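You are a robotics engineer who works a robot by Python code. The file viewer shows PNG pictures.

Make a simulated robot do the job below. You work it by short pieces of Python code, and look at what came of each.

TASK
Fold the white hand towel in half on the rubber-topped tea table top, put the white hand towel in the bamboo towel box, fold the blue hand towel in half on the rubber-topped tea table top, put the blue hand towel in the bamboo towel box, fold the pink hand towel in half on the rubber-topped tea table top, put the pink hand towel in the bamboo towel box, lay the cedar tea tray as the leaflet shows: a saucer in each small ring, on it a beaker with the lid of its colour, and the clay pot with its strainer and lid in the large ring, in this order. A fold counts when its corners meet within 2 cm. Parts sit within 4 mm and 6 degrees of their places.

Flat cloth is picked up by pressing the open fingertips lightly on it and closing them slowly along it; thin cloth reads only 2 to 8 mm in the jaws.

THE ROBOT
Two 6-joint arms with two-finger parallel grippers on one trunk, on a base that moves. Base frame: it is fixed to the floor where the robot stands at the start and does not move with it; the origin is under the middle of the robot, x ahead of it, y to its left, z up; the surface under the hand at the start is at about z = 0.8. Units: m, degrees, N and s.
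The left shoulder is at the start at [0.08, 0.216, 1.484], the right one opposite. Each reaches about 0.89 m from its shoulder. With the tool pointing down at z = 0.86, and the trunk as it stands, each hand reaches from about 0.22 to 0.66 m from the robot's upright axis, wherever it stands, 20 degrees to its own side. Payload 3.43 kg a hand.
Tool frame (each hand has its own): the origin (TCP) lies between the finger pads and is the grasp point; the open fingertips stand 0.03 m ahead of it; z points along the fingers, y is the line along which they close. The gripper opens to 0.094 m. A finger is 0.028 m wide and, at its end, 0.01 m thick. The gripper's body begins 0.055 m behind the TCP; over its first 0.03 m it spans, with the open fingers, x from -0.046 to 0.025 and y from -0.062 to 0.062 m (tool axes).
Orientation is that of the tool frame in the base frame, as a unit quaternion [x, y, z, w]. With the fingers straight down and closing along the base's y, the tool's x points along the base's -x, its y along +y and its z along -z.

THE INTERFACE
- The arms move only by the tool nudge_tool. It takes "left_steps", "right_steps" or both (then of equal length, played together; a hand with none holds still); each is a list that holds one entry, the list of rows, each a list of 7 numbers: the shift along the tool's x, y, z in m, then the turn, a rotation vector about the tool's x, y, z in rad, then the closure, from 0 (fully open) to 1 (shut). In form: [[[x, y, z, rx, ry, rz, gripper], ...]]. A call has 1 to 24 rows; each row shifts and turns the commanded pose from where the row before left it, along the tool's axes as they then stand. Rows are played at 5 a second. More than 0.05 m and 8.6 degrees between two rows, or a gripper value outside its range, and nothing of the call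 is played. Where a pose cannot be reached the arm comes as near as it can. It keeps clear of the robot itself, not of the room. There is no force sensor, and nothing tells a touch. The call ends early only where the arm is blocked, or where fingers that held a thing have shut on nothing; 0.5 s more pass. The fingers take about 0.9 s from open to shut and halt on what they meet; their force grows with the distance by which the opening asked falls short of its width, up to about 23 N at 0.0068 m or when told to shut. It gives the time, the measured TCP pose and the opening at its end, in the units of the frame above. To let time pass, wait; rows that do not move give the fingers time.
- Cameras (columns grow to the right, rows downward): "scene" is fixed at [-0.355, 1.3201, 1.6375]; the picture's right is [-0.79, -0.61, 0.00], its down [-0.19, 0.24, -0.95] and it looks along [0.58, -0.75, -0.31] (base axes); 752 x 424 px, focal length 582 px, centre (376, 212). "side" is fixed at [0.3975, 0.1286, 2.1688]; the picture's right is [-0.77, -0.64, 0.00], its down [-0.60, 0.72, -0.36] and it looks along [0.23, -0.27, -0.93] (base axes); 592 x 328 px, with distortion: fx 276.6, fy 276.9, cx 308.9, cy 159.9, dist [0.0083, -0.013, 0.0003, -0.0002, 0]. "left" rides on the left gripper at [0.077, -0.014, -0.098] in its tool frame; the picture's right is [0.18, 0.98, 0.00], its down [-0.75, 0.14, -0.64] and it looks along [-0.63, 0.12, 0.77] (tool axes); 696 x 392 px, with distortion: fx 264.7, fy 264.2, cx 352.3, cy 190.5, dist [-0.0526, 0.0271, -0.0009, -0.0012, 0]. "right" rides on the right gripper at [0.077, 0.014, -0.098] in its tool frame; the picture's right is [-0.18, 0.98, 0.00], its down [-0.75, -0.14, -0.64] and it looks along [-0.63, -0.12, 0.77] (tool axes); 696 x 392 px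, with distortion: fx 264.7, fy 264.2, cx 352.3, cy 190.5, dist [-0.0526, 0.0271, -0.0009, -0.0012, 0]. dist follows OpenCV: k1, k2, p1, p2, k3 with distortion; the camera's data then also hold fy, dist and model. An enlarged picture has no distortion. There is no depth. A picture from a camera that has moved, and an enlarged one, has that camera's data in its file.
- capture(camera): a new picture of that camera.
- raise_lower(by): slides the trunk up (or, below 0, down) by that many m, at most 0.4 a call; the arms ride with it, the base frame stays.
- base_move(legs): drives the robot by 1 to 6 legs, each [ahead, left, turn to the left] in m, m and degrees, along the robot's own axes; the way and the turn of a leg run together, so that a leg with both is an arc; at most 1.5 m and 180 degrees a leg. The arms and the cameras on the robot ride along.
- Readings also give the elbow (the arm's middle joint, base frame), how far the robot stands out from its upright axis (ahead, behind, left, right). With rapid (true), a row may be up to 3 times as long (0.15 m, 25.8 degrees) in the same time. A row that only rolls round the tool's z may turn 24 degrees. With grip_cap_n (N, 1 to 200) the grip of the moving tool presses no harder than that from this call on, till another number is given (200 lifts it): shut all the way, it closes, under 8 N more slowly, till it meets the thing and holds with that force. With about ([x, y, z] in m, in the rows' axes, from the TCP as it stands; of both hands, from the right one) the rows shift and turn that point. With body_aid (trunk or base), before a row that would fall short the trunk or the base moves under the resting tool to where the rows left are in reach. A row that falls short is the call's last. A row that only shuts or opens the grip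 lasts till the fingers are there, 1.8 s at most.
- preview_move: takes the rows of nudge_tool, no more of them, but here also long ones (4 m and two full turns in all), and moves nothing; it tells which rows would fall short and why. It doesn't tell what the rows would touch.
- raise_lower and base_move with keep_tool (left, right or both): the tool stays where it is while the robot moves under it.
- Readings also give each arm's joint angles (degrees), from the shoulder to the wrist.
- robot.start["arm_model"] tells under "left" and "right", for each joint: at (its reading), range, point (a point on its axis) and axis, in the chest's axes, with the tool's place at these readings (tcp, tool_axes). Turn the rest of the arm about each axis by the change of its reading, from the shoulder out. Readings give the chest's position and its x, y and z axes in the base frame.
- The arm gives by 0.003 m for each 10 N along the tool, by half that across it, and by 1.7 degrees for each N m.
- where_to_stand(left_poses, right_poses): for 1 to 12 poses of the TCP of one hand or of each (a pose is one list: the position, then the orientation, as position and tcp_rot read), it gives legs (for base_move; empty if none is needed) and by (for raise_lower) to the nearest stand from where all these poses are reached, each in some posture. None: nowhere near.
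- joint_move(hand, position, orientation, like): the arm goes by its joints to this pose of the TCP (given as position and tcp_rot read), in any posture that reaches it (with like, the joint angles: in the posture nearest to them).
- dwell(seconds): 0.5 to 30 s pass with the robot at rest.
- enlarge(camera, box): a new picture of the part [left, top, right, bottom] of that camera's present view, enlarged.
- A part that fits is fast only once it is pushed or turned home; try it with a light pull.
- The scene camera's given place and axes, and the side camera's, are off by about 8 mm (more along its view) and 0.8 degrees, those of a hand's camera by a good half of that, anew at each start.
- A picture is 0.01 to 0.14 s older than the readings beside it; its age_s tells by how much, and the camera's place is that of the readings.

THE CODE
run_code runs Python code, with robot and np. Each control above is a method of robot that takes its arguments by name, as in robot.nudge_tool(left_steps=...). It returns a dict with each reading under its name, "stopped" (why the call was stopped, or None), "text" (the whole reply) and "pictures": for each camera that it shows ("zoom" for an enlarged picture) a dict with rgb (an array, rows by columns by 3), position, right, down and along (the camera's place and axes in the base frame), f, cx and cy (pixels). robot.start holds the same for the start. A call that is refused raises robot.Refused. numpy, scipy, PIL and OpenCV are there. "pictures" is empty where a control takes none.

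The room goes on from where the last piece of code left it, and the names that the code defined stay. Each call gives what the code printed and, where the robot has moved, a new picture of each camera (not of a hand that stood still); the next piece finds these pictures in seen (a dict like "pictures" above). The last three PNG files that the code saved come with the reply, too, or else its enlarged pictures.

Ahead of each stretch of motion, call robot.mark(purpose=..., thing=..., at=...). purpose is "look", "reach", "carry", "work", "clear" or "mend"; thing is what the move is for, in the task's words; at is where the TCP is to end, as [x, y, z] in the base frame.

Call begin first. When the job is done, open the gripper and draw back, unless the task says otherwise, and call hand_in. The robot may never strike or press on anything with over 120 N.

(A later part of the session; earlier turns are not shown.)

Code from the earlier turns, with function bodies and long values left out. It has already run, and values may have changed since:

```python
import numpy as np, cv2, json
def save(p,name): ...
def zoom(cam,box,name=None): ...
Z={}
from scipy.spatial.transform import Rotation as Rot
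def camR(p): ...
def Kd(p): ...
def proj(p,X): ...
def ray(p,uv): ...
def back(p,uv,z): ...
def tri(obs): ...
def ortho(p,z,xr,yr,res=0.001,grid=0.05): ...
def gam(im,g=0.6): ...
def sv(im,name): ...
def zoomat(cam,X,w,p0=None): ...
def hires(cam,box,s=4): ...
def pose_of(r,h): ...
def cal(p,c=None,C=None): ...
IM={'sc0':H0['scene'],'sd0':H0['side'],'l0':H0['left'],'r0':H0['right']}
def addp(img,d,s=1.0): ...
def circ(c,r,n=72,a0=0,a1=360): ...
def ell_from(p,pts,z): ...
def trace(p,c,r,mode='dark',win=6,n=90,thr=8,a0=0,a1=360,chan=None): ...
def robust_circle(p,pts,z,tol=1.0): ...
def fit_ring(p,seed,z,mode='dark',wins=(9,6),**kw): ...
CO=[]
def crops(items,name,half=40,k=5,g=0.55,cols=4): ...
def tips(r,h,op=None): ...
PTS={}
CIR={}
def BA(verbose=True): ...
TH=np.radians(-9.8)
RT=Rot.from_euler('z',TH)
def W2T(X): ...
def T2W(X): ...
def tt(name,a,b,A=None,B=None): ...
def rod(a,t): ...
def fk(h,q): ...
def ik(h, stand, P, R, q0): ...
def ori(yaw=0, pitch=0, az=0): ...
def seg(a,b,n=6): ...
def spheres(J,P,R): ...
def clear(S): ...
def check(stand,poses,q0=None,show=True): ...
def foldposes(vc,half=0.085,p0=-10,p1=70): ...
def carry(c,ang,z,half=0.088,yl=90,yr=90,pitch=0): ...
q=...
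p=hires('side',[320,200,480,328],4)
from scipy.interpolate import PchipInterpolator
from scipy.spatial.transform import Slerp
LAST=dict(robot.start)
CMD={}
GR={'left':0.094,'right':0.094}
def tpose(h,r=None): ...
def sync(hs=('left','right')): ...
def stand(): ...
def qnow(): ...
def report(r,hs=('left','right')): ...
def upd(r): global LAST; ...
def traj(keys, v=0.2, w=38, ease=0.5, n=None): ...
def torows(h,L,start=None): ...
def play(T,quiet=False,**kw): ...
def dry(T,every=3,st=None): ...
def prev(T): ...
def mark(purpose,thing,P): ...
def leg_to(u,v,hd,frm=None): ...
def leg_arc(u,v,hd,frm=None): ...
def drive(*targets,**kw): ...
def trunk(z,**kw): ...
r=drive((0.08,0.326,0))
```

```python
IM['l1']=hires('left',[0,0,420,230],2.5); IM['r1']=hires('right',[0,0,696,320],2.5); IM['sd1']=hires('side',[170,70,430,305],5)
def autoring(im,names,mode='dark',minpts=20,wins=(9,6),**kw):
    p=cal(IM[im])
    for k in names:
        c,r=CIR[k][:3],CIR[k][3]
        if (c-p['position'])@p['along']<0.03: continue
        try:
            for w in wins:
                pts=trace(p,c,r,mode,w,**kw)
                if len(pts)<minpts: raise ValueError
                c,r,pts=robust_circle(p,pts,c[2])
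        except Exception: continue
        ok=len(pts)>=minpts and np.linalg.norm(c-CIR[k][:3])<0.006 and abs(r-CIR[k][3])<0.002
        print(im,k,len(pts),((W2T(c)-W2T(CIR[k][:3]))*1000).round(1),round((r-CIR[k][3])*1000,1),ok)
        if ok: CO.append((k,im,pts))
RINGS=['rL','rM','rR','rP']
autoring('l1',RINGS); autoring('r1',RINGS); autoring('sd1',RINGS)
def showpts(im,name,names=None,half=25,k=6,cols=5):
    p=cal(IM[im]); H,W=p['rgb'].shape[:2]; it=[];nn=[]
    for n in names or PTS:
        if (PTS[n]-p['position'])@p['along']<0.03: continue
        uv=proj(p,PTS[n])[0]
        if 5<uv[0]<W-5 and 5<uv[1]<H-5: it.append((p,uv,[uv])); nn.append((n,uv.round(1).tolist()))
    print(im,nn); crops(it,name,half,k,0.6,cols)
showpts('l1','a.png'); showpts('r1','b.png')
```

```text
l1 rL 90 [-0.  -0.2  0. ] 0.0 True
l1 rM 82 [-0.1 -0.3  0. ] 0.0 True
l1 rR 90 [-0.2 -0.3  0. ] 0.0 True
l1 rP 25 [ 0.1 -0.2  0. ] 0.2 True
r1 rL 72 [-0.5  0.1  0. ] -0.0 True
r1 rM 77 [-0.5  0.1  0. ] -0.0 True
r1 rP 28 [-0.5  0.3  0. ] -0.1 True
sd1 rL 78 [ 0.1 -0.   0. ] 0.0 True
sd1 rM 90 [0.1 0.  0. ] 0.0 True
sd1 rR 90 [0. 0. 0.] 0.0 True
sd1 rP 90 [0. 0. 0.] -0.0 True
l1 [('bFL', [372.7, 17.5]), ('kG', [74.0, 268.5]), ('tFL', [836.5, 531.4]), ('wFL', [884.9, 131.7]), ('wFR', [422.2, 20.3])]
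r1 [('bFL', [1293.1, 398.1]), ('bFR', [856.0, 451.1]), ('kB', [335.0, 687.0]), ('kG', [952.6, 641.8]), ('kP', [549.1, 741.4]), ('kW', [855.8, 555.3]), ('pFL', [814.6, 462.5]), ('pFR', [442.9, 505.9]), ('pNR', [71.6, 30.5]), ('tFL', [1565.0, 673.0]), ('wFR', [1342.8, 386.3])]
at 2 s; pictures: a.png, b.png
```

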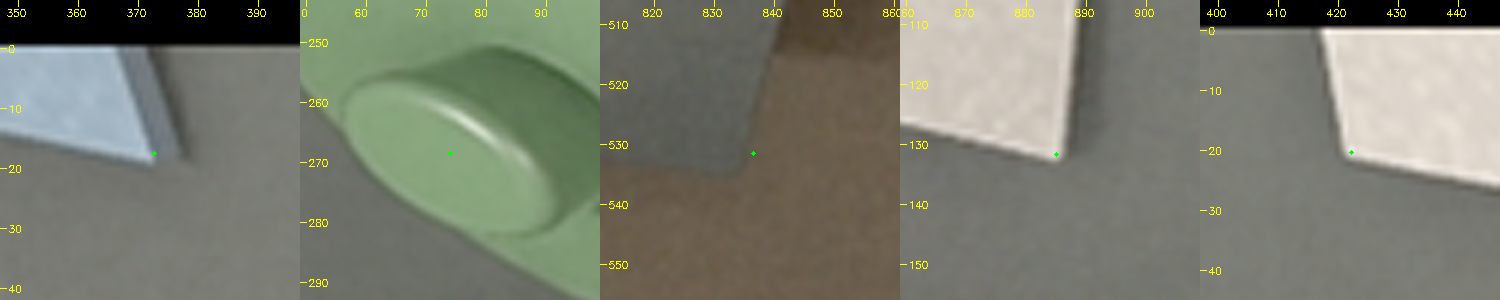

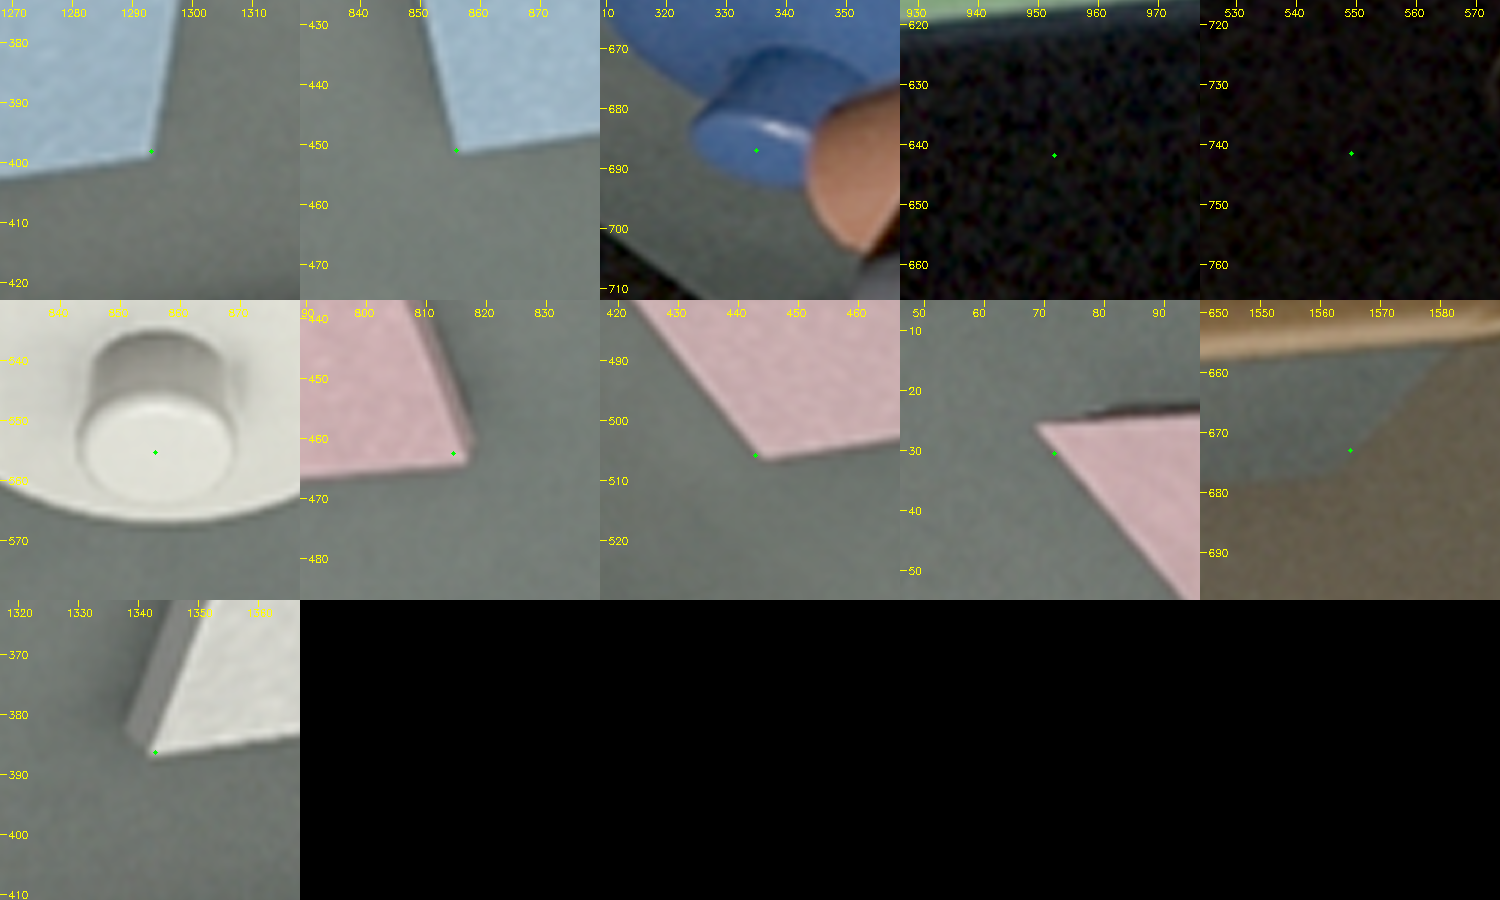

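```python
addp('l1',dict(bFL=(372.7,19.3),kG=(73.7,269.5),wFL=(886.5,133),wFR=(420.8,21.2)),1.0)
addp('r1',dict(bFL=(1293.3,398.8),bFR=(855.7,451.6),kB=(335.5,686.6),kW=(856,554.7),pFL=(817,464.3),pFR=(444,506.7),pNR=(68,25.5),wFR=(1341.6,387)),1.0)
x=BA()
for k in ['wFL','wFR','wNL','wNR']: print(k,W2T(PTS[k]))
R0=ori(0,0)
mark('reach','white hand towel',[0.704,0.419,0.83])
T=traj({'left':[([0.704,0.419,1.05],R0,0.036)],'right':[([0.704,0.232,1.05],R0,0.036)]})
dry(T)
r=play(T); r=trunk(1.30)
```

```text
cost 24.61568797949198 2216 pad [0.0136 0.0476 0.0299]
scene [ 1.3  2.4 12.9] [-0.27  0.11  0.45] sd [2.5 1.7 2.6] [0.05 0.08 0.05]
side [-2.4 -0.7  1.9] [0.48 0.16 0.28] sd [3.6 4.5 1.9] [0.18 0.15 0.09]
left [-5.5 -2.6  0.6] [-0.41  0.34 -0.17] sd [0.4 0.5 0.9] [0.11 0.11 0.07]
right [ 0.6 -1.6  0.8] [-0.19 -0.23 -0.13] sd [0.3 0.5 0.9] [0.09 0.08 0.07]
table 0.7979 0.0013
towel 0.8052 0.0009
tray 0.8078 0.0009
rL [0.8555 0.2438 0.8078 0.0474] [0.9 0.6 0.9 0.1]
rM [0.8368 0.1354 0.8078 0.0474] [0.8 0.5 0.9 0.1]
rP [0.9511 0.1157 0.8078 0.0514] [1.  0.6 0.9 0.1]
rR [0.8181 0.0271 0.8078 0.0474] [0.8 0.5 0.9 0.1]
big [('prior left', 2.6)]
wFL [0.7124 0.4485 0.8057]
wFR [0.7082 0.1985 0.805 ]
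wNL [0.4509 0.4543 0.8048]
wNR [0.4477 0.205  0.8052]
rows 11
l e0 [ -11   39   76    0 -114   11] wallB 0.304 | r e0 [  20   12   99    0 -112  -21] table 0.259 | gap 0.308
l e0 [ -12   38   74    0 -111   11] wallB 0.304 | r e0 [   8   17   95    0 -112   -8] shelf 0.264 | gap 0.271
l e0 [ -12   37   71    0 -108   12] wallB 0.304 | r e0 [  -3   25   85    0 -110    4] table 0.282 | gap 0.157
l e0 [ -13   37   68    0 -104   12] table 0.296 | r e0 [ -12   35   70    0 -105   12] table 0.293 | gap 0.063
l e0 [ -13   37   67    0 -104   12] table 0.294 | r e0 [ -12   36   68    0 -104   13] table 0.294 | gap 0.055
left at [0.705  0.4211 1.0486] err mm [ 1.   2.1 -1.4] deg [-0.   0.1  0. ] open 0.0372 q [-12.9, 36.5, 0.0, 67.3, 0.1, -103.8, 12.5]
right at [0.7053 0.2339 1.05  ] err mm [ 1.3  1.9 -0. ] deg [-0.2  0.2 -0.1] open 0.0348 q [-12.2, 36.1, 0.0, 68.2, -0.1, -104.6, 12.7]
stand [0.0778 0.3267 0.4074 1.4834] t 5.3
trunk [0.0774 0.3268 0.4074 1.3004] {'left': array([0.7049, 0.4216, 0.8664]), 'right': array([0.7053, 0.2347, 0.8671])}
at 8 s; pictures: scene, right, left, side
```

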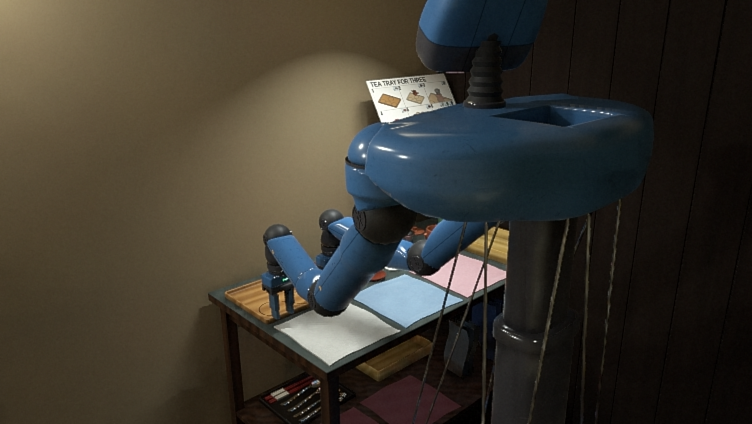

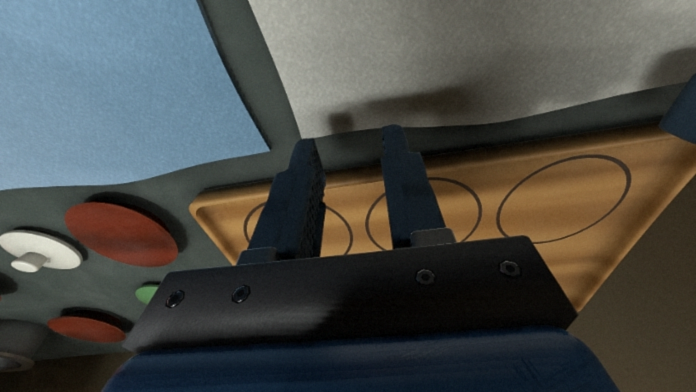

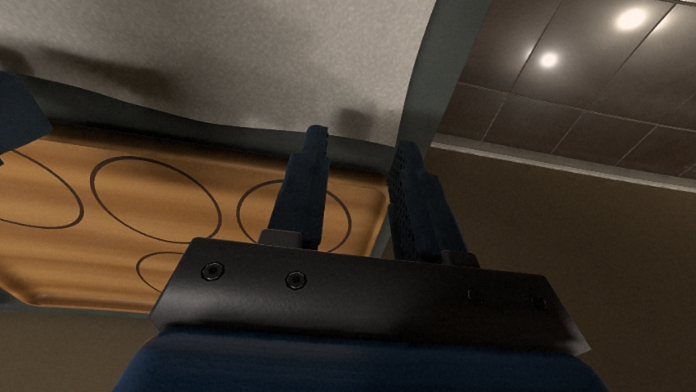

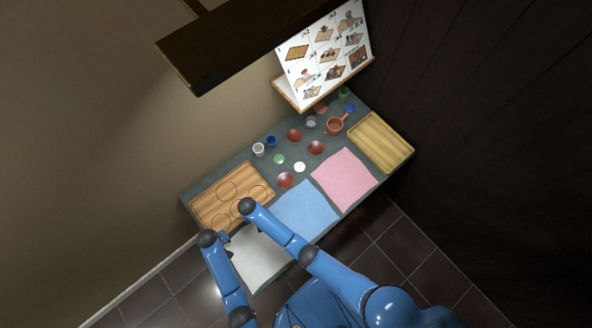

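```python
IM['l2']=hires('left',[0,60,480,320],2.5); IM['r2']=hires('right',[0,60,696,360],2.5)
autoring('l2',RINGS,wins=(14,12)); autoring('r2',RINGS,wins=(14,12))
showpts('l2','a.png',['wFL','wFR']); showpts('r2','b.png',['wFR','bFL','kW','kG'])
```

```text
l2 rL 53 [-0.3 -0.   0. ] -0.1 True
l2 rM 81 [-0.2  0.2  0. ] -0.1 True
l2 rR 43 [-0.2  0.4  0. ] -0.1 True
l2 rP 34 [-0.4  0.2  0. ] -0.1 True
r2 rL 79 [0.1 1.1 0. ] 0.1 True
r2 rM 50 [0.1 0.9 0. ] 0.1 True
r2 rR 33 [0.2 0.8 0. ] 0.1 True
l2 [('wFL', [970.6, 215.8])]
r2 [('wFR', [742.6, 202.3]), ('bFL', [664.8, 228.0]), ('kW', [65.2, 510.7]), ('kG', [376.8, 627.3])]
at 8 s; pictures: a.png, b.png
```

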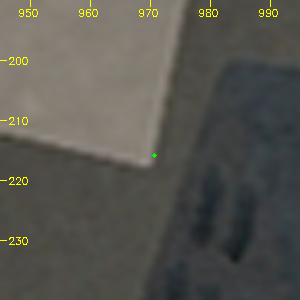

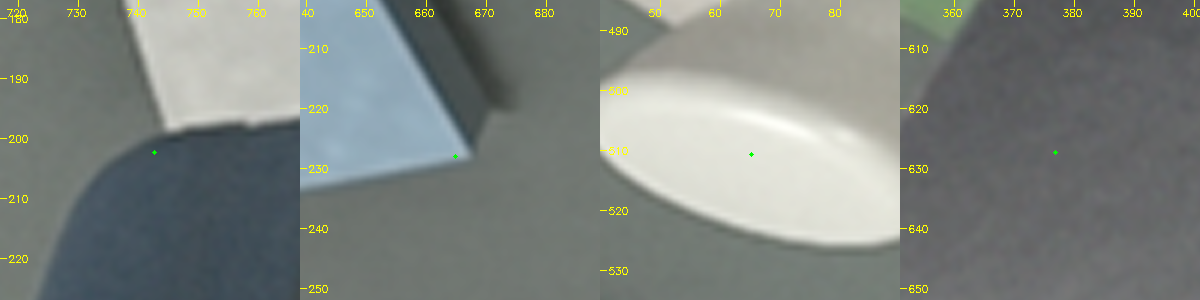

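```python
addp('l2',dict(wFL=(970.3,217.7)),1.0); addp('r2',dict(bFL=(667.8,228.2)),1.0)
x=BA()
T=traj({'left':[([0.703,0.419,0.8305],R0,0.036)],'right':[([0.701,0.230,0.8305],R0,0.036)]},v=0.06)
r=play(T)
```

```text
cost 27.724550693985456 2605 pad [0.0136 0.0476 0.0299]
scene [ 1.7  2.3 12.1] [-0.27  0.09  0.44] sd [2.3 1.6 1.9] [0.05 0.07 0.04]
side [-2.2 -0.5  1.5] [0.49 0.15 0.27] sd [3.5 4.5 1.7] [0.18 0.14 0.08]
left [-5.5 -2.6  0.5] [-0.42  0.37 -0.18] sd [0.3 0.4 0.8] [0.07 0.07 0.06]
right [ 0.6 -1.6  1. ] [-0.16 -0.23 -0.13] sd [0.2 0.4 0.8] [0.07 0.06 0.06]
table 0.7977 0.0012
towel 0.805 0.0009
tray 0.8077 0.0009
rL [0.8556 0.244  0.8077 0.0474] [0.6 0.4 0.9 0.1]
rM [0.8369 0.1357 0.8077 0.0474] [0.6 0.3 0.8 0.1]
rP [0.9513 0.1159 0.8076 0.0514] [0.7 0.4 0.9 0.1]
rR [0.8183 0.0273 0.8077 0.0474] [0.6 0.4 0.8 0.1]
big [('prior left', 2.7)]
left at [0.703  0.4192 0.8336] err mm [0.  0.2 3.1] deg [-0.1 -0.1  0. ] open 0.0348 q [-13.1, 35.8, 0.0, 62.5, 0.1, -98.3, 12.7]
right at [0.7017 0.2306 0.8339] err mm [0.7 0.6 3.4] deg [ 0.3 -0.3  0. ] open 0.0348 q [-11.8, 34.5, 0.0, 64.9, 0.2, -99.1, 12.3]
stand [0.0759 0.3272 0.413  1.3004] t 10.0
at 10 s; pictures: scene, right, left, side
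```

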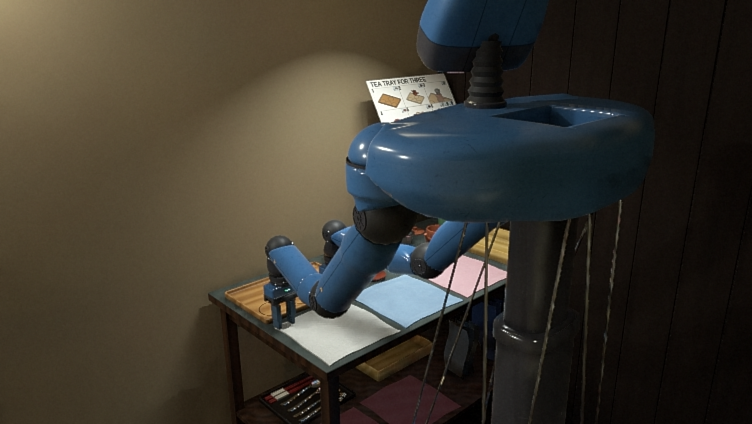

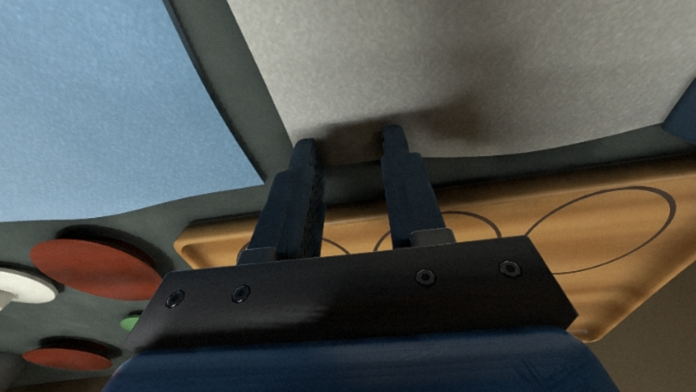

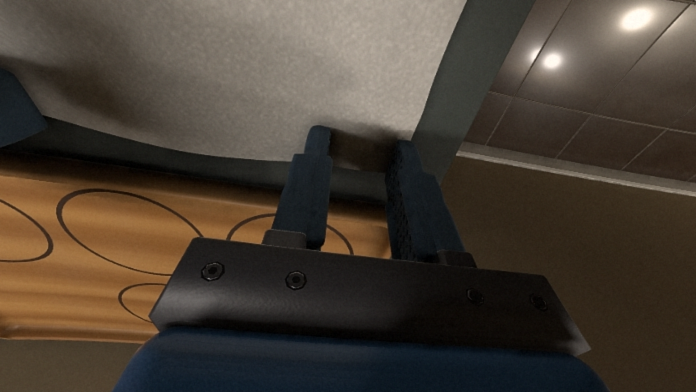

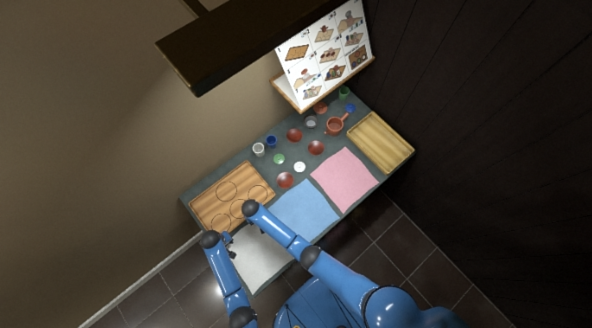

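```python
def pinch(dirs,op0,shift,dz=0.001,step=0.004):
    ops=list(np.arange(op0-step,0.0115,-step))+[0.0,0.0,0.0]; n=len(ops)-2
    T={}
    for h,d in dirs.items():
        P,R=CMD[h]; T[h]=[(P+np.array(d)*shift*np.clip(i/n,0,1)+[0,0,dz*min(1,(i+1)/2)],R,g) for i,g in enumerate(ops)]
    return T
mark('work','white hand towel',[0.703,0.408,0.832])
r=play(pinch({'left':[0,-1,0],'right':[0,1,0]},0.036,0.011))
a=zoom('left',[200,40,520,220]); b=zoom('right',[200,40,520,220]); sv(gam(np.vstack([a['rgb'],b['rgb']]),0.7),'a.png')
zoom('scene',[250,280,375,350],'b.png');
```

```text
left at [0.7034 0.4093 0.8339] err mm [0.4 1.3 2.4] deg [ 0.1 -0.2  0. ] open 0.0012 q [-14.2, 36.2, 0.0, 61.9, -0.2, -98.0, 13.9]
right at [0.7011 0.2393 0.8341] err mm [ 0.1 -1.7  2.6] deg [-0.1 -0.5 -0.2] open 0.0 q [-12.9, 34.7, 0.0, 64.7, -0.2, -99.0, 13.4]
stand [0.0764 0.3271 0.413  1.3003] t 12.4
at 12 s; pictures: scene, right, left, side, a.png, b.png
```

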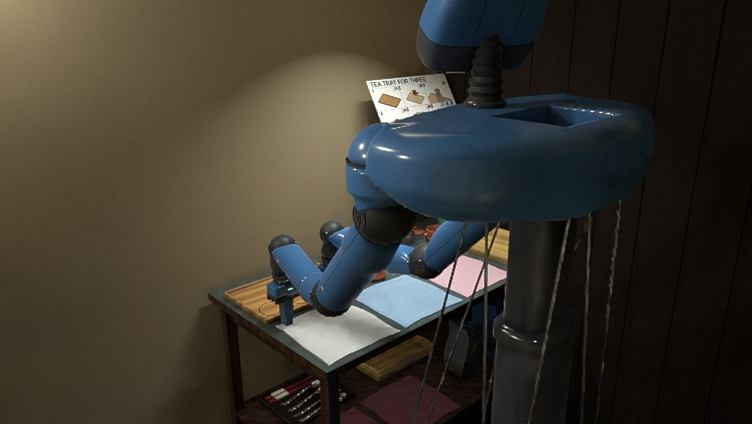

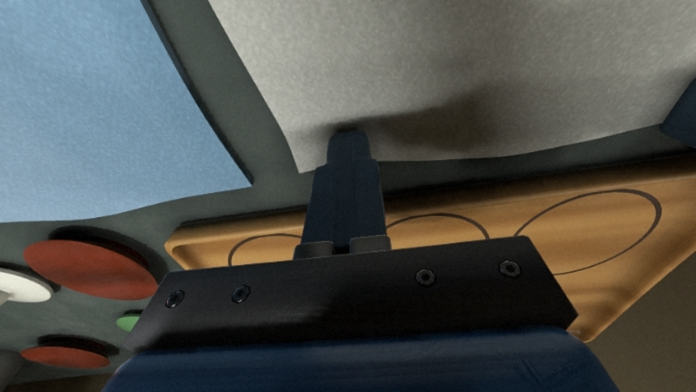

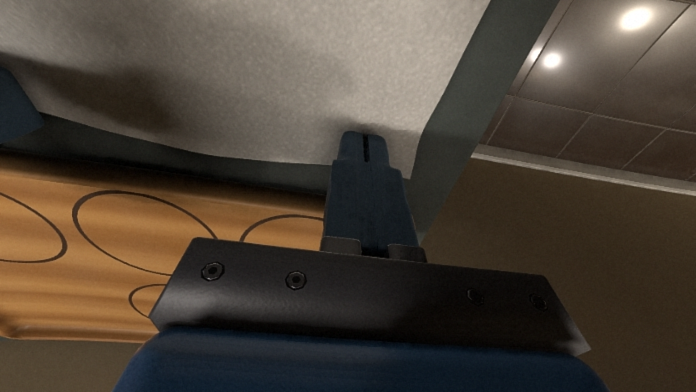

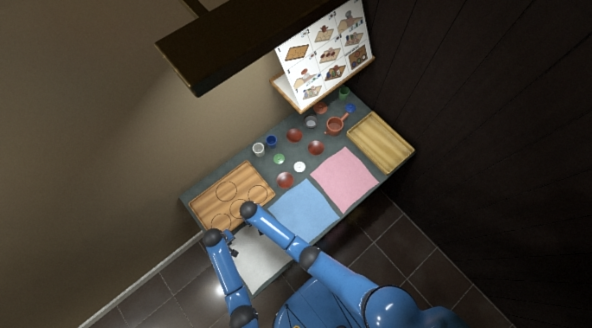

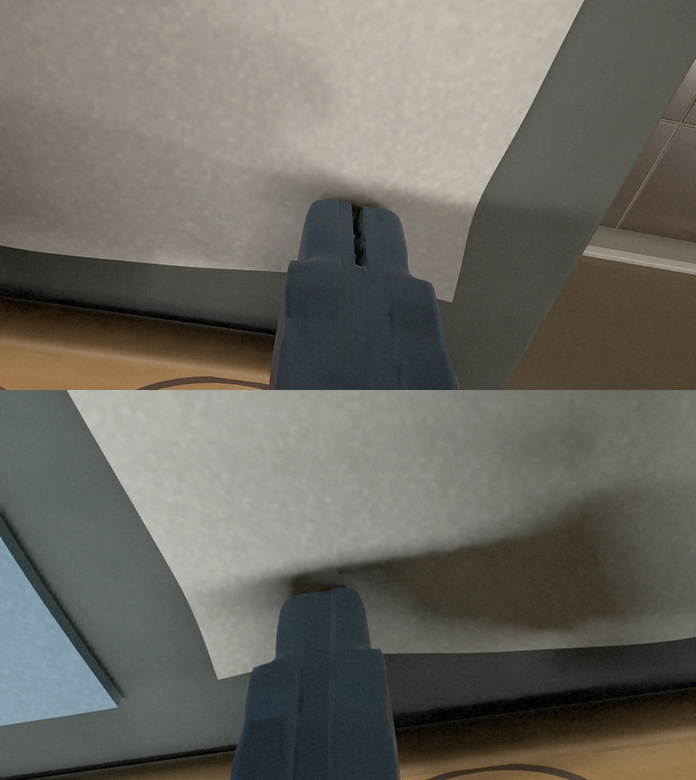

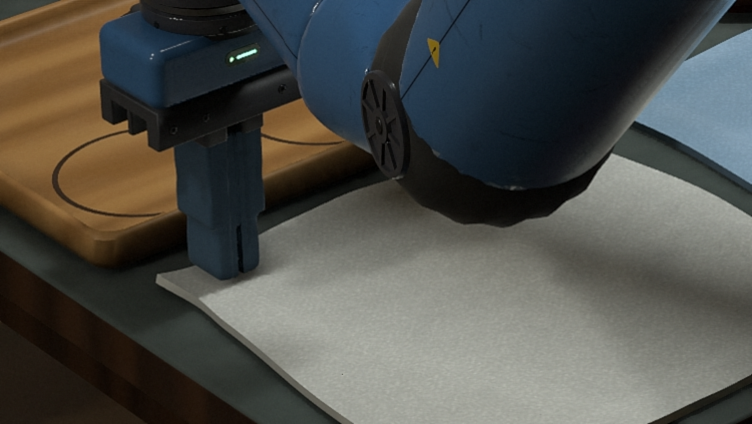

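```python
a=zoom('left',[300,105,440,185]); b=zoom('right',[275,105,415,185]); sv(gam(np.vstack([a['rgb'],b['rgb']]),0.5),'a.png')
p=zoom('scene',[265,305,325,340]); sv(gam(p['rgb'],0.6),'b.png')
ims=[]
for cam,old in (('left','l2'),('right','r2')):
    p=hires(cam,[120,0,600,230],2); p=cal(p); 
    def tortho(p,z,ur,vr,res=0.0005,grid=0.02,g=0.8):
        q=dict(p); q['position']=W2T(p['position'])
        for k in('right','down','along'): q[k]=W2T(p[k])
        q['rgb']=gam(p['rgb'],g)
        return ortho(q,z,ur,vr,res,grid)
    ims.append(np.hstack([tortho(cal(IM[old]),0.805,(0.6,0.74),(0.17,0.49)),tortho(p,0.805,(0.6,0.74),(0.17,0.49))]))
sv(np.vstack(ims),'c.png')
```

```text
at 12 s; pictures: a.png, b.png, c.png
```

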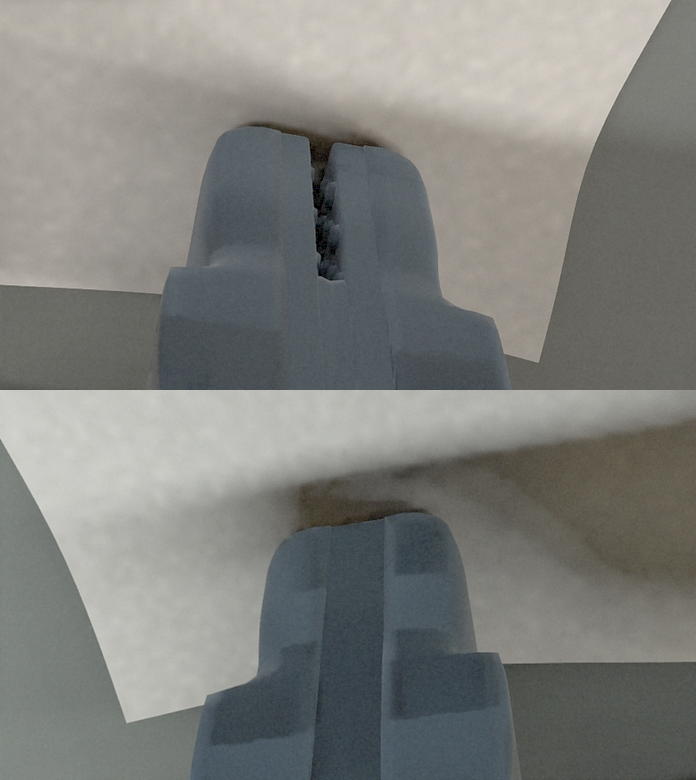

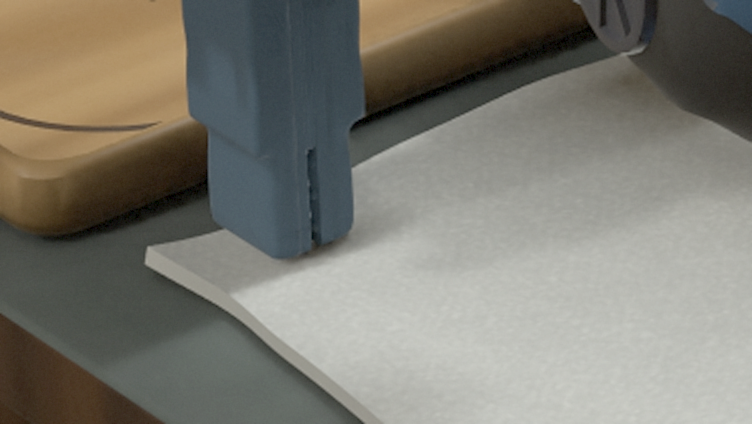

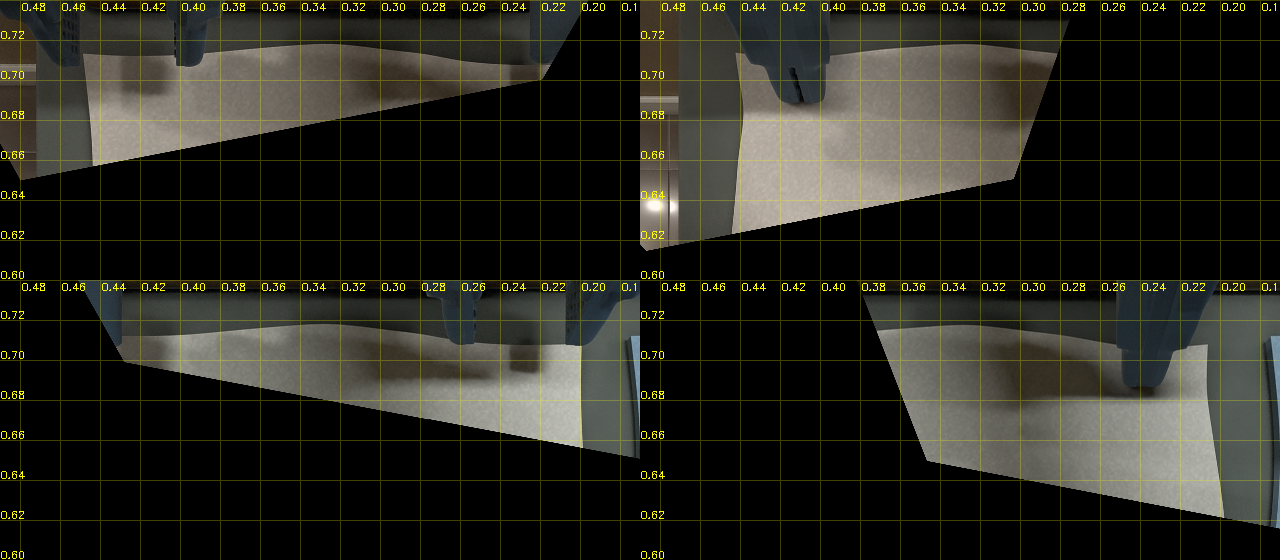

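```python
T=traj({h:[(CMD[h][0]+[-0.002,0,0.022],R0,0.0)] for h in CMD},v=0.06)
r=play(T)
a=zoom('left',[200,40,520,220]); b=zoom('right',[200,40,520,220]); sv(gam(np.vstack([a['rgb'],b['rgb']]),0.7),'a.png')
zoom('scene',[250,280,375,350],'b.png');
```

```text
left at [0.7014 0.4083 0.8532] err mm [ 0.4  0.3 -0.3] deg [-0.  0.  0.] open 0.0 q [-14.3, 36.1, 0.0, 65.8, 0.0, -101.8, 14.0]
right at [0.6987 0.2406 0.8528] err mm [-0.3 -0.4 -0.7] deg [ 0.1 -0.3 -0.2] open 0.0 q [-13.0, 34.5, 0.0, 68.5, 0.1, -102.7, 13.6]
stand [0.0777 0.327  0.4074 1.3003] t 14.0
at 14 s; pictures: scene, right, left, side, a.png, b.png
```

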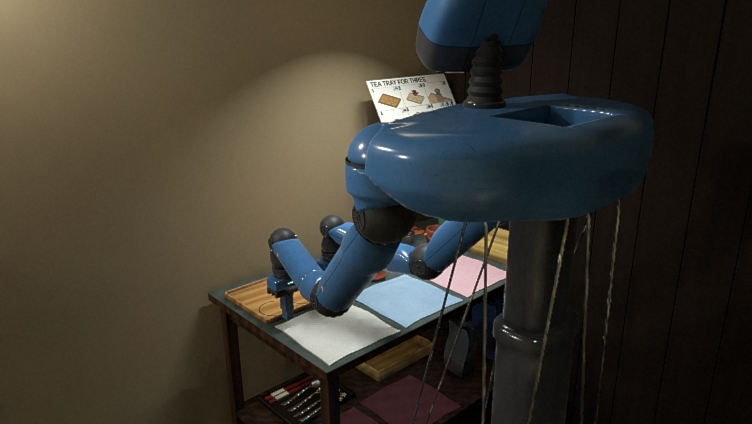

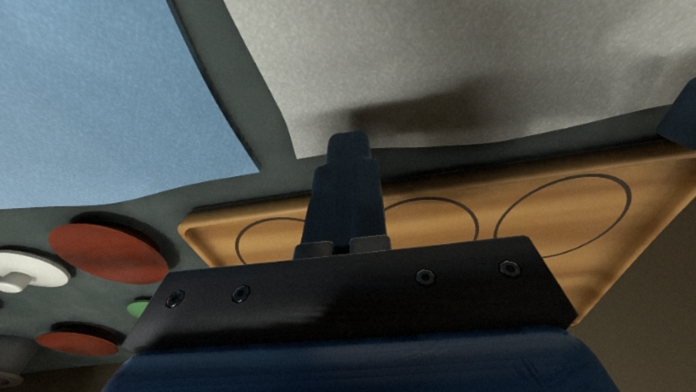

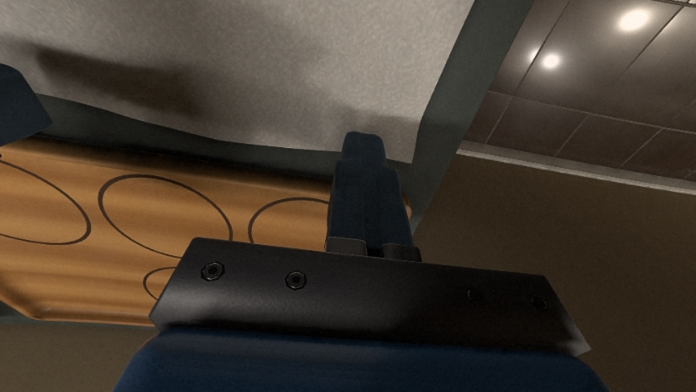

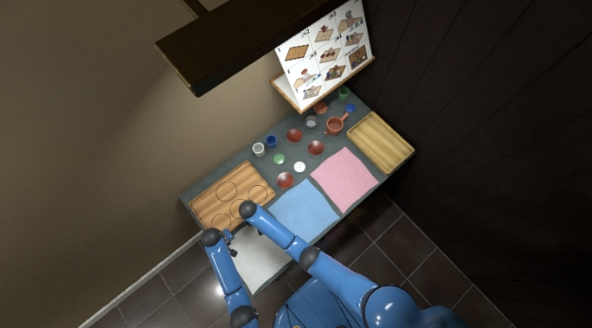

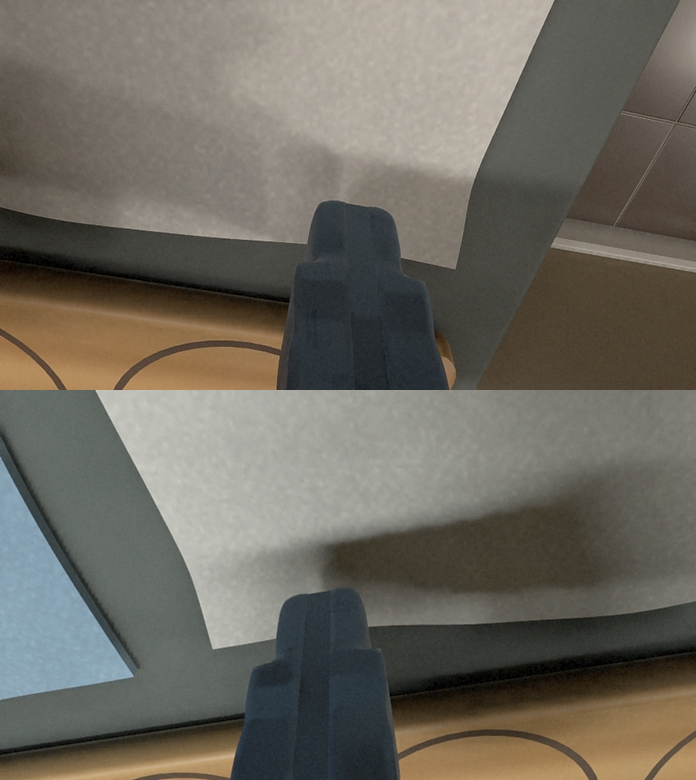

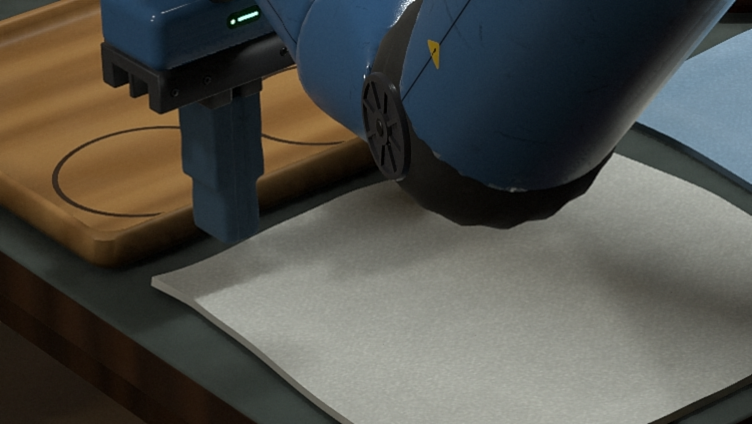

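```python
IM3={'l':hires('left',[60,0,500,200],3),'r':hires('right',[200,0,696,200],3)}
def flow(a,b,ur,vr,res=0.0004,z=0.805):
    A=tortho(cal(a),z,ur,vr,res,0,1.0); B=tortho(cal(b),z,ur,vr,res,0,1.0)
    def hp(x):
        g=x.astype(np.float32).mean(2); n=(cv2.GaussianBlur(g,(0,0),1.0)+1)/(cv2.GaussianBlur(g,(0,0),5)+1)-1; return np.clip(n,-0.05,0.05)
    a_,b_=hp(A),hp(B); vis=gam(B,0.8).copy(); out=[]
    w=16;s=28
    for i in range(w+s,A.shape[0]-w-s,15):
        for j in range(w+s,A.shape[1]-w-s,15):
            if A[i-w:i+w,j-w:j+w].mean(2).min()<40: continue
            m=cv2.matchTemplate(b_[i-w-s:i+w+s,j-w-s:j+w+s],a_[i-w:i+w,j-w:j+w],cv2.TM_CCOEFF_NORMED); _,mx,_,loc=cv2.minMaxLoc(m)
            if mx>0.55:
                cv2.arrowedLine(vis,(j,i),(j+loc[0]-s,i+loc[1]-s),(255,0,0),1,tipLength=0.2); out.append((ur[1]-i*res,vr[1]-j*res,-(loc[1]-s)*res,-(loc[0]-s)*res,mx))
    return np.vstack([np.clip(128+a_*2500,0,255).astype(np.uint8)[...,None].repeat(3,2),vis]),np.array(out)
v1,o1=flow(IM['l2'],IM3['l'],(0.61,0.735),(0.25,0.475)); v2,o2=flow(IM['r2'],IM3['r'],(0.61,0.735),(0.175,0.40))
sv(cv2.resize(np.hstack([v1,v2]),None,fx=1.5,fy=1.5),'a.png')
sv(np.vstack([tortho(cal(IM3['l']),0.805,(0.6,0.74),(0.17,0.49),0.0003),tortho(cal(IM3['r']),0.805,(0.6,0.74),(0.17,0.49),0.0003)]),'b.png')
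```

```text
at 14 s; pictures: a.png, b.png
```

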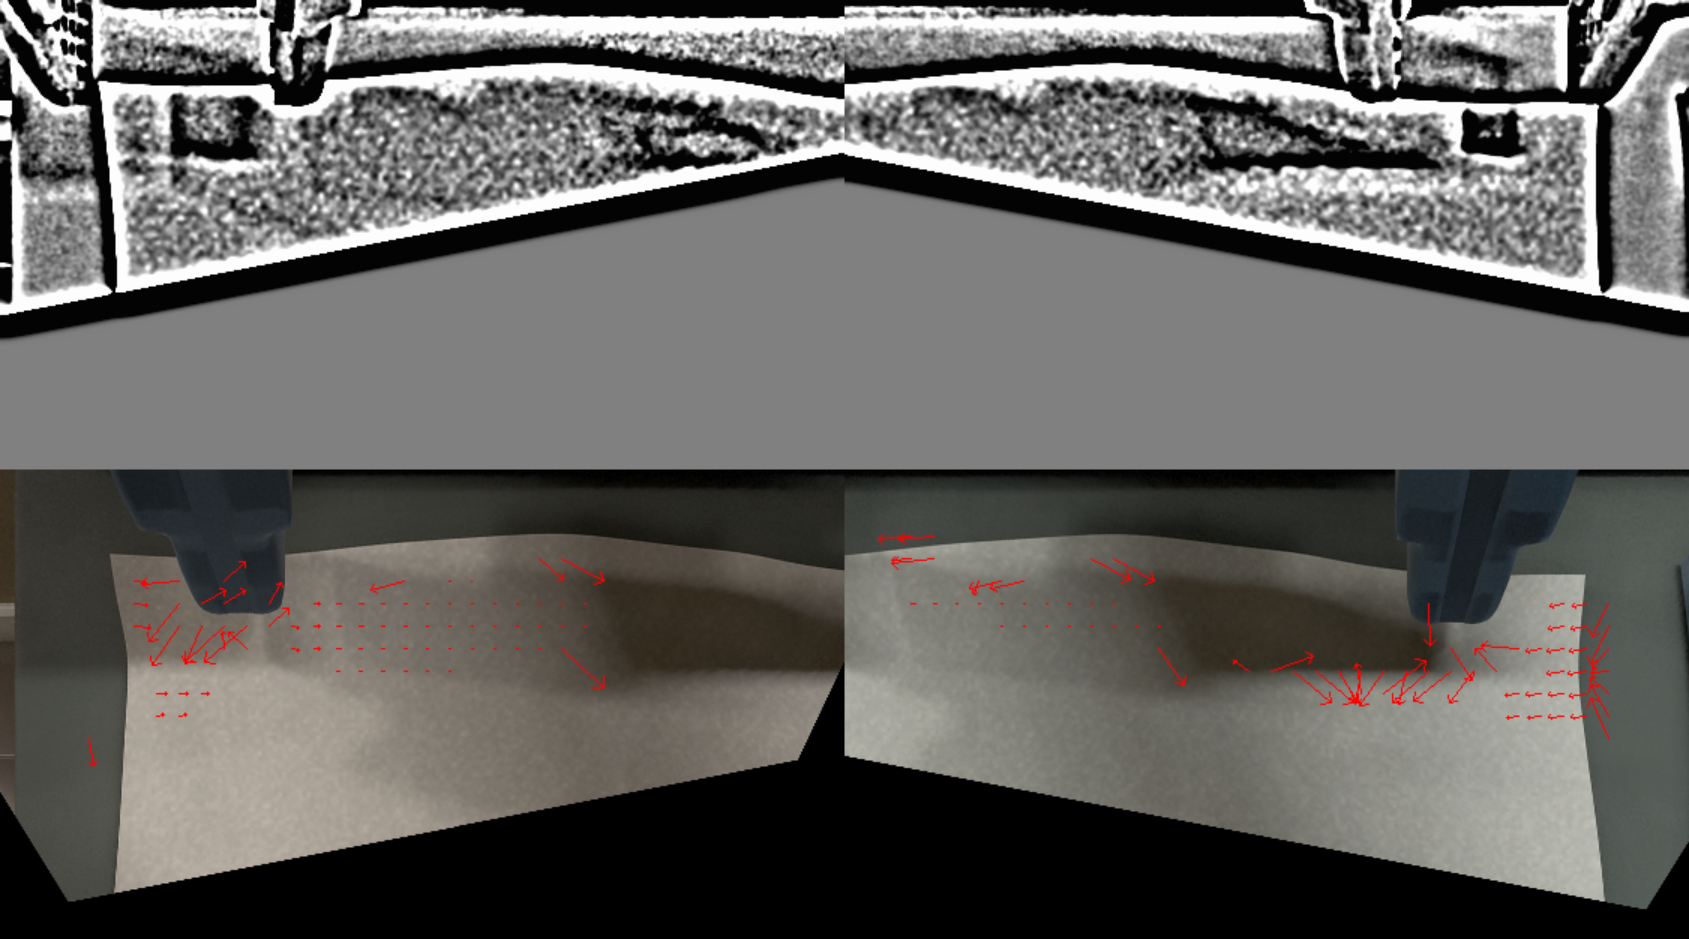

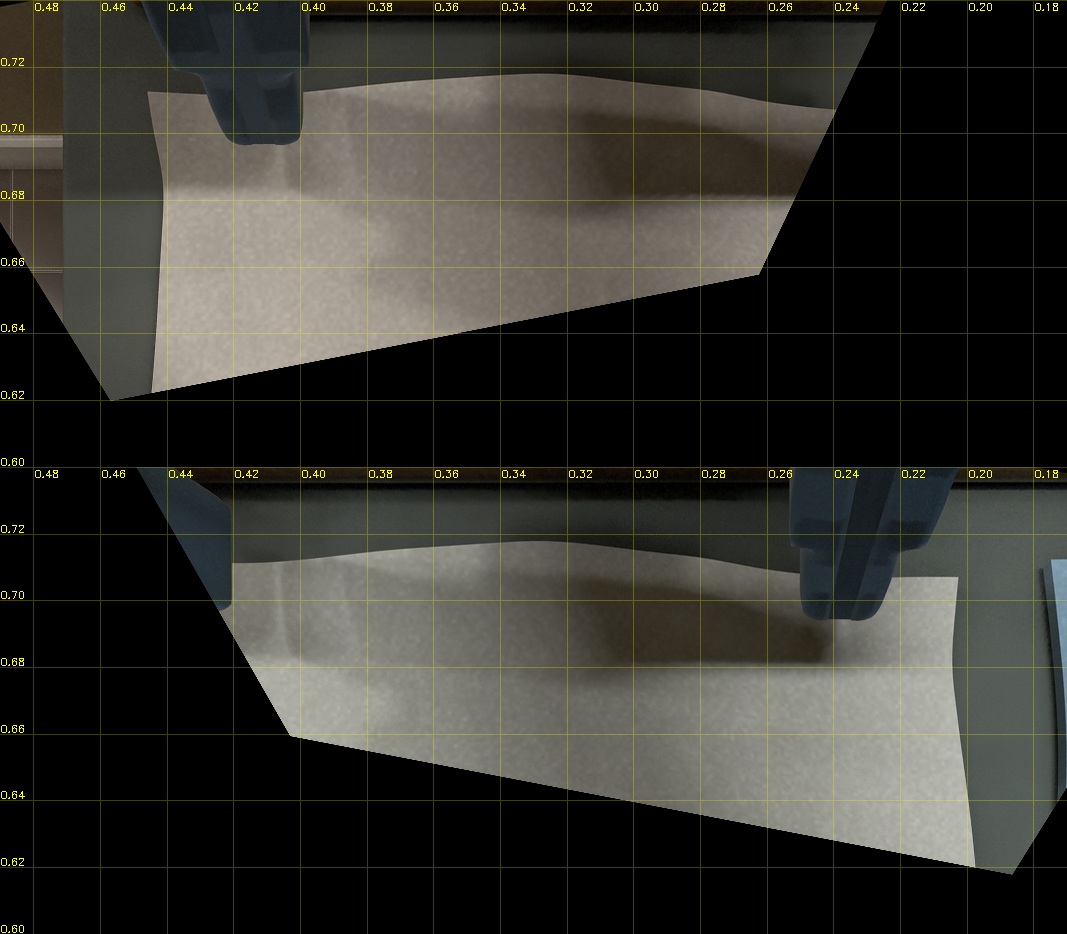

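```python
def straddle(C,side,psi,d_in,s_far,s_side,fwd=1):
    # side=+1: corner on the left, -1: on the right. Returns TCP uv, yaw, opening, the closing direction
    ps=np.radians(psi); xh=np.array([np.cos(ps),side*np.sin(ps)]); yh=np.array([np.sin(ps),-side*np.cos(ps)])
    P=np.array(C)-(d_in-0.014)*xh+(s_far-s_side)/2*yh
    return P,side*psi,s_far+s_side,np.r_[yh,0]
def foot(P,yaw,op):
    R=ori(yaw); return [np.r_[P[:2],0]+R.apply([[sx*0.014,sy*(op/2+t),0] for sx,t in((1,0),(-1,0),(-1,0.01),(1,0.01))]) for sy in(1,-1)]
def drawfoot(im,ur,vr,res,feet):
    for F in feet: cv2.polylines(im,[np.c_[(vr[1]-F[:,1])/res,(ur[1]-F[:,0])/res].round().astype(np.int32)],True,(0,255,0),1)
    return im
gl=straddle((0.7125,0.4455),1,56,0.031,0.021,0.042); gr=straddle((0.707,0.2025),-1,45,0.028,0.0294,0.0266)
print(gl,gr)
ur,vr=(0.64,0.76),(0.15,0.49)
sv(np.vstack([drawfoot(tortho(cal(IM3[k]),0.805,ur,vr,0.0003),ur,vr,0.0003,foot(*gl[:3])+foot(*gr[:3])) for k in 'lr']),'a.png')
T=traj({'left':[([*gl[0],0.853],ori(gl[1]),gl[2]),([*gl[0],0.829],ori(gl[1]),gl[2])],'right':[([*gr[0],0.853],ori(gr[1]),gr[2]),([*gr[0],0.829],ori(gr[1]),gr[2])]},v=0.05)
dry(T); prev(T)
```

```text
(array([0.6943, 0.4373]), 56, 0.063, array([ 0.829 , -0.5592,  0.    ])) (array([0.6981, 0.2134]), -45, 0.055999999999999994, array([0.7071, 0.7071, 0.    ]))
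rows 13
l e0 [ -14   36   66    0 -102   16] table 0.097 | r e0 [ -13   35   68    0 -103   15] table 0.097 | gap 0.039
l e0 [ -13   35   68    0 -103   32] table 0.097 | r e0 [ -12   34   69    0 -103   28] table 0.097 | gap 0.075
l e0 [ -12   34   70    0 -103   52] table 0.097 | r e0 [ -10   34   70    0 -104   44] table 0.097 | gap 0.068
l e0 [ -12   34   70    0 -103   67] table 0.094 | r e0 [ -10   34   70    0 -103   56] table 0.094 | gap 0.045
l e0 [ -12   33   66    0 -100   67] table 0.073 | r e0 [ -10   33   66    0 -100   56] table 0.073 | gap 0.045
every row is in reach
at 14 s; pictures: scene, side, a.png
```

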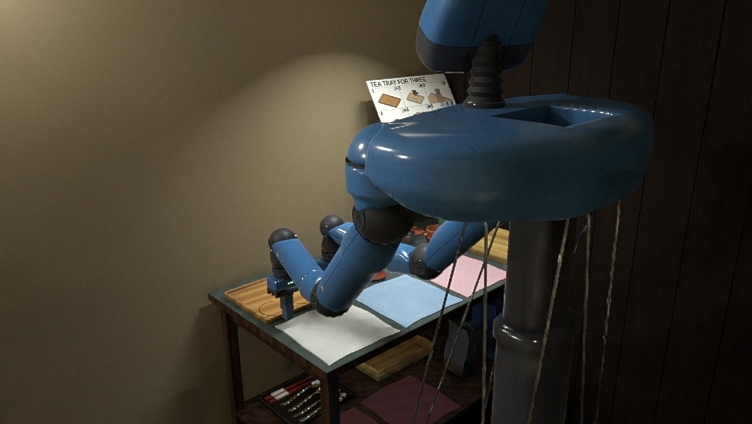

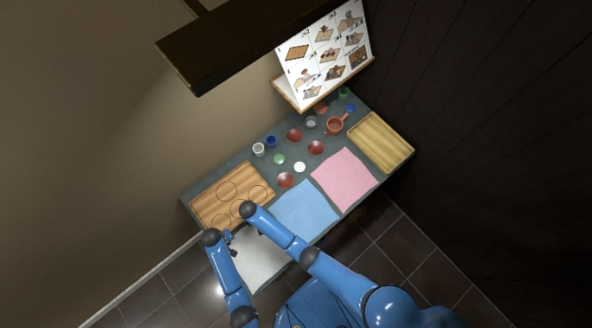

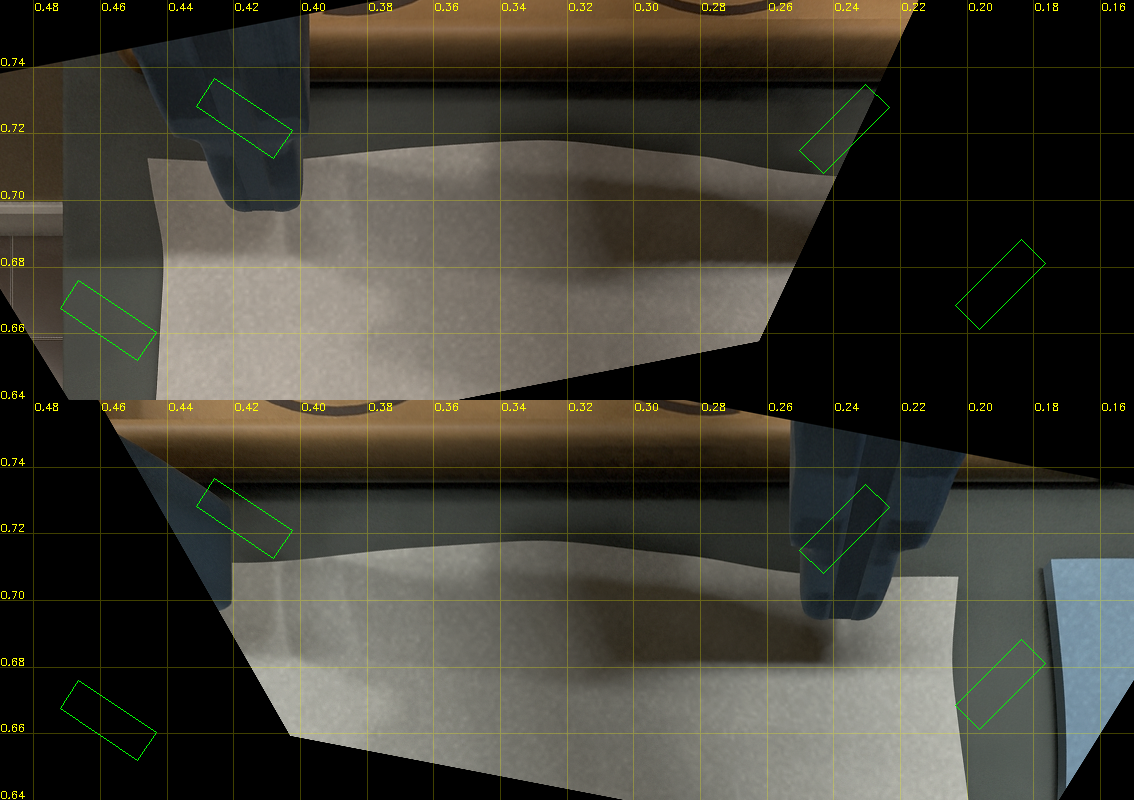

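```python
mark('mend','white hand towel',[*gl[0],0.83])
T=traj({'left':[([*gl[0],0.853],ori(gl[1]),gl[2]),([*gl[0],0.829],ori(gl[1]),gl[2])],'right':[([*gr[0],0.853],ori(gr[1]),gr[2]),([*gr[0],0.829],ori(gr[1]),gr[2])]},v=0.04)
r=play(T)
def hands(name='a.png',box=(170,30,550,244),g=0.65,hs=('left','right')):
    ps=[zoom(h,box) for h in hs]; sv(gam(np.vstack([p['rgb'] for p in ps]),g),name)
    for p,h in zip(ps,hs): p['cam']=h
    return ps
hands(); zoom('scene',[250,280,375,350],'b.png');
```

```text
left at [0.6942 0.4366 0.8478] err mm [-0.1 -0.6 18.8] deg [-0.6 -2.9 -0.1] open 0.0616 q [-11.4, 32.5, 0.0, 70.4, 0.2, -100.2, 67.0]
right at [0.6942 0.2132 0.8333] err mm [-3.8 -0.2  4.3] deg [ 0.4 -0.4 -0.1] open 0.056 q [-10.1, 33.2, 0.0, 66.6, 0.3, -99.6, 55.7]
stand [0.0707 0.3266 0.413  1.3007] t 16.8
at 17 s; pictures: scene, right, left, side, a.png, b.png
```

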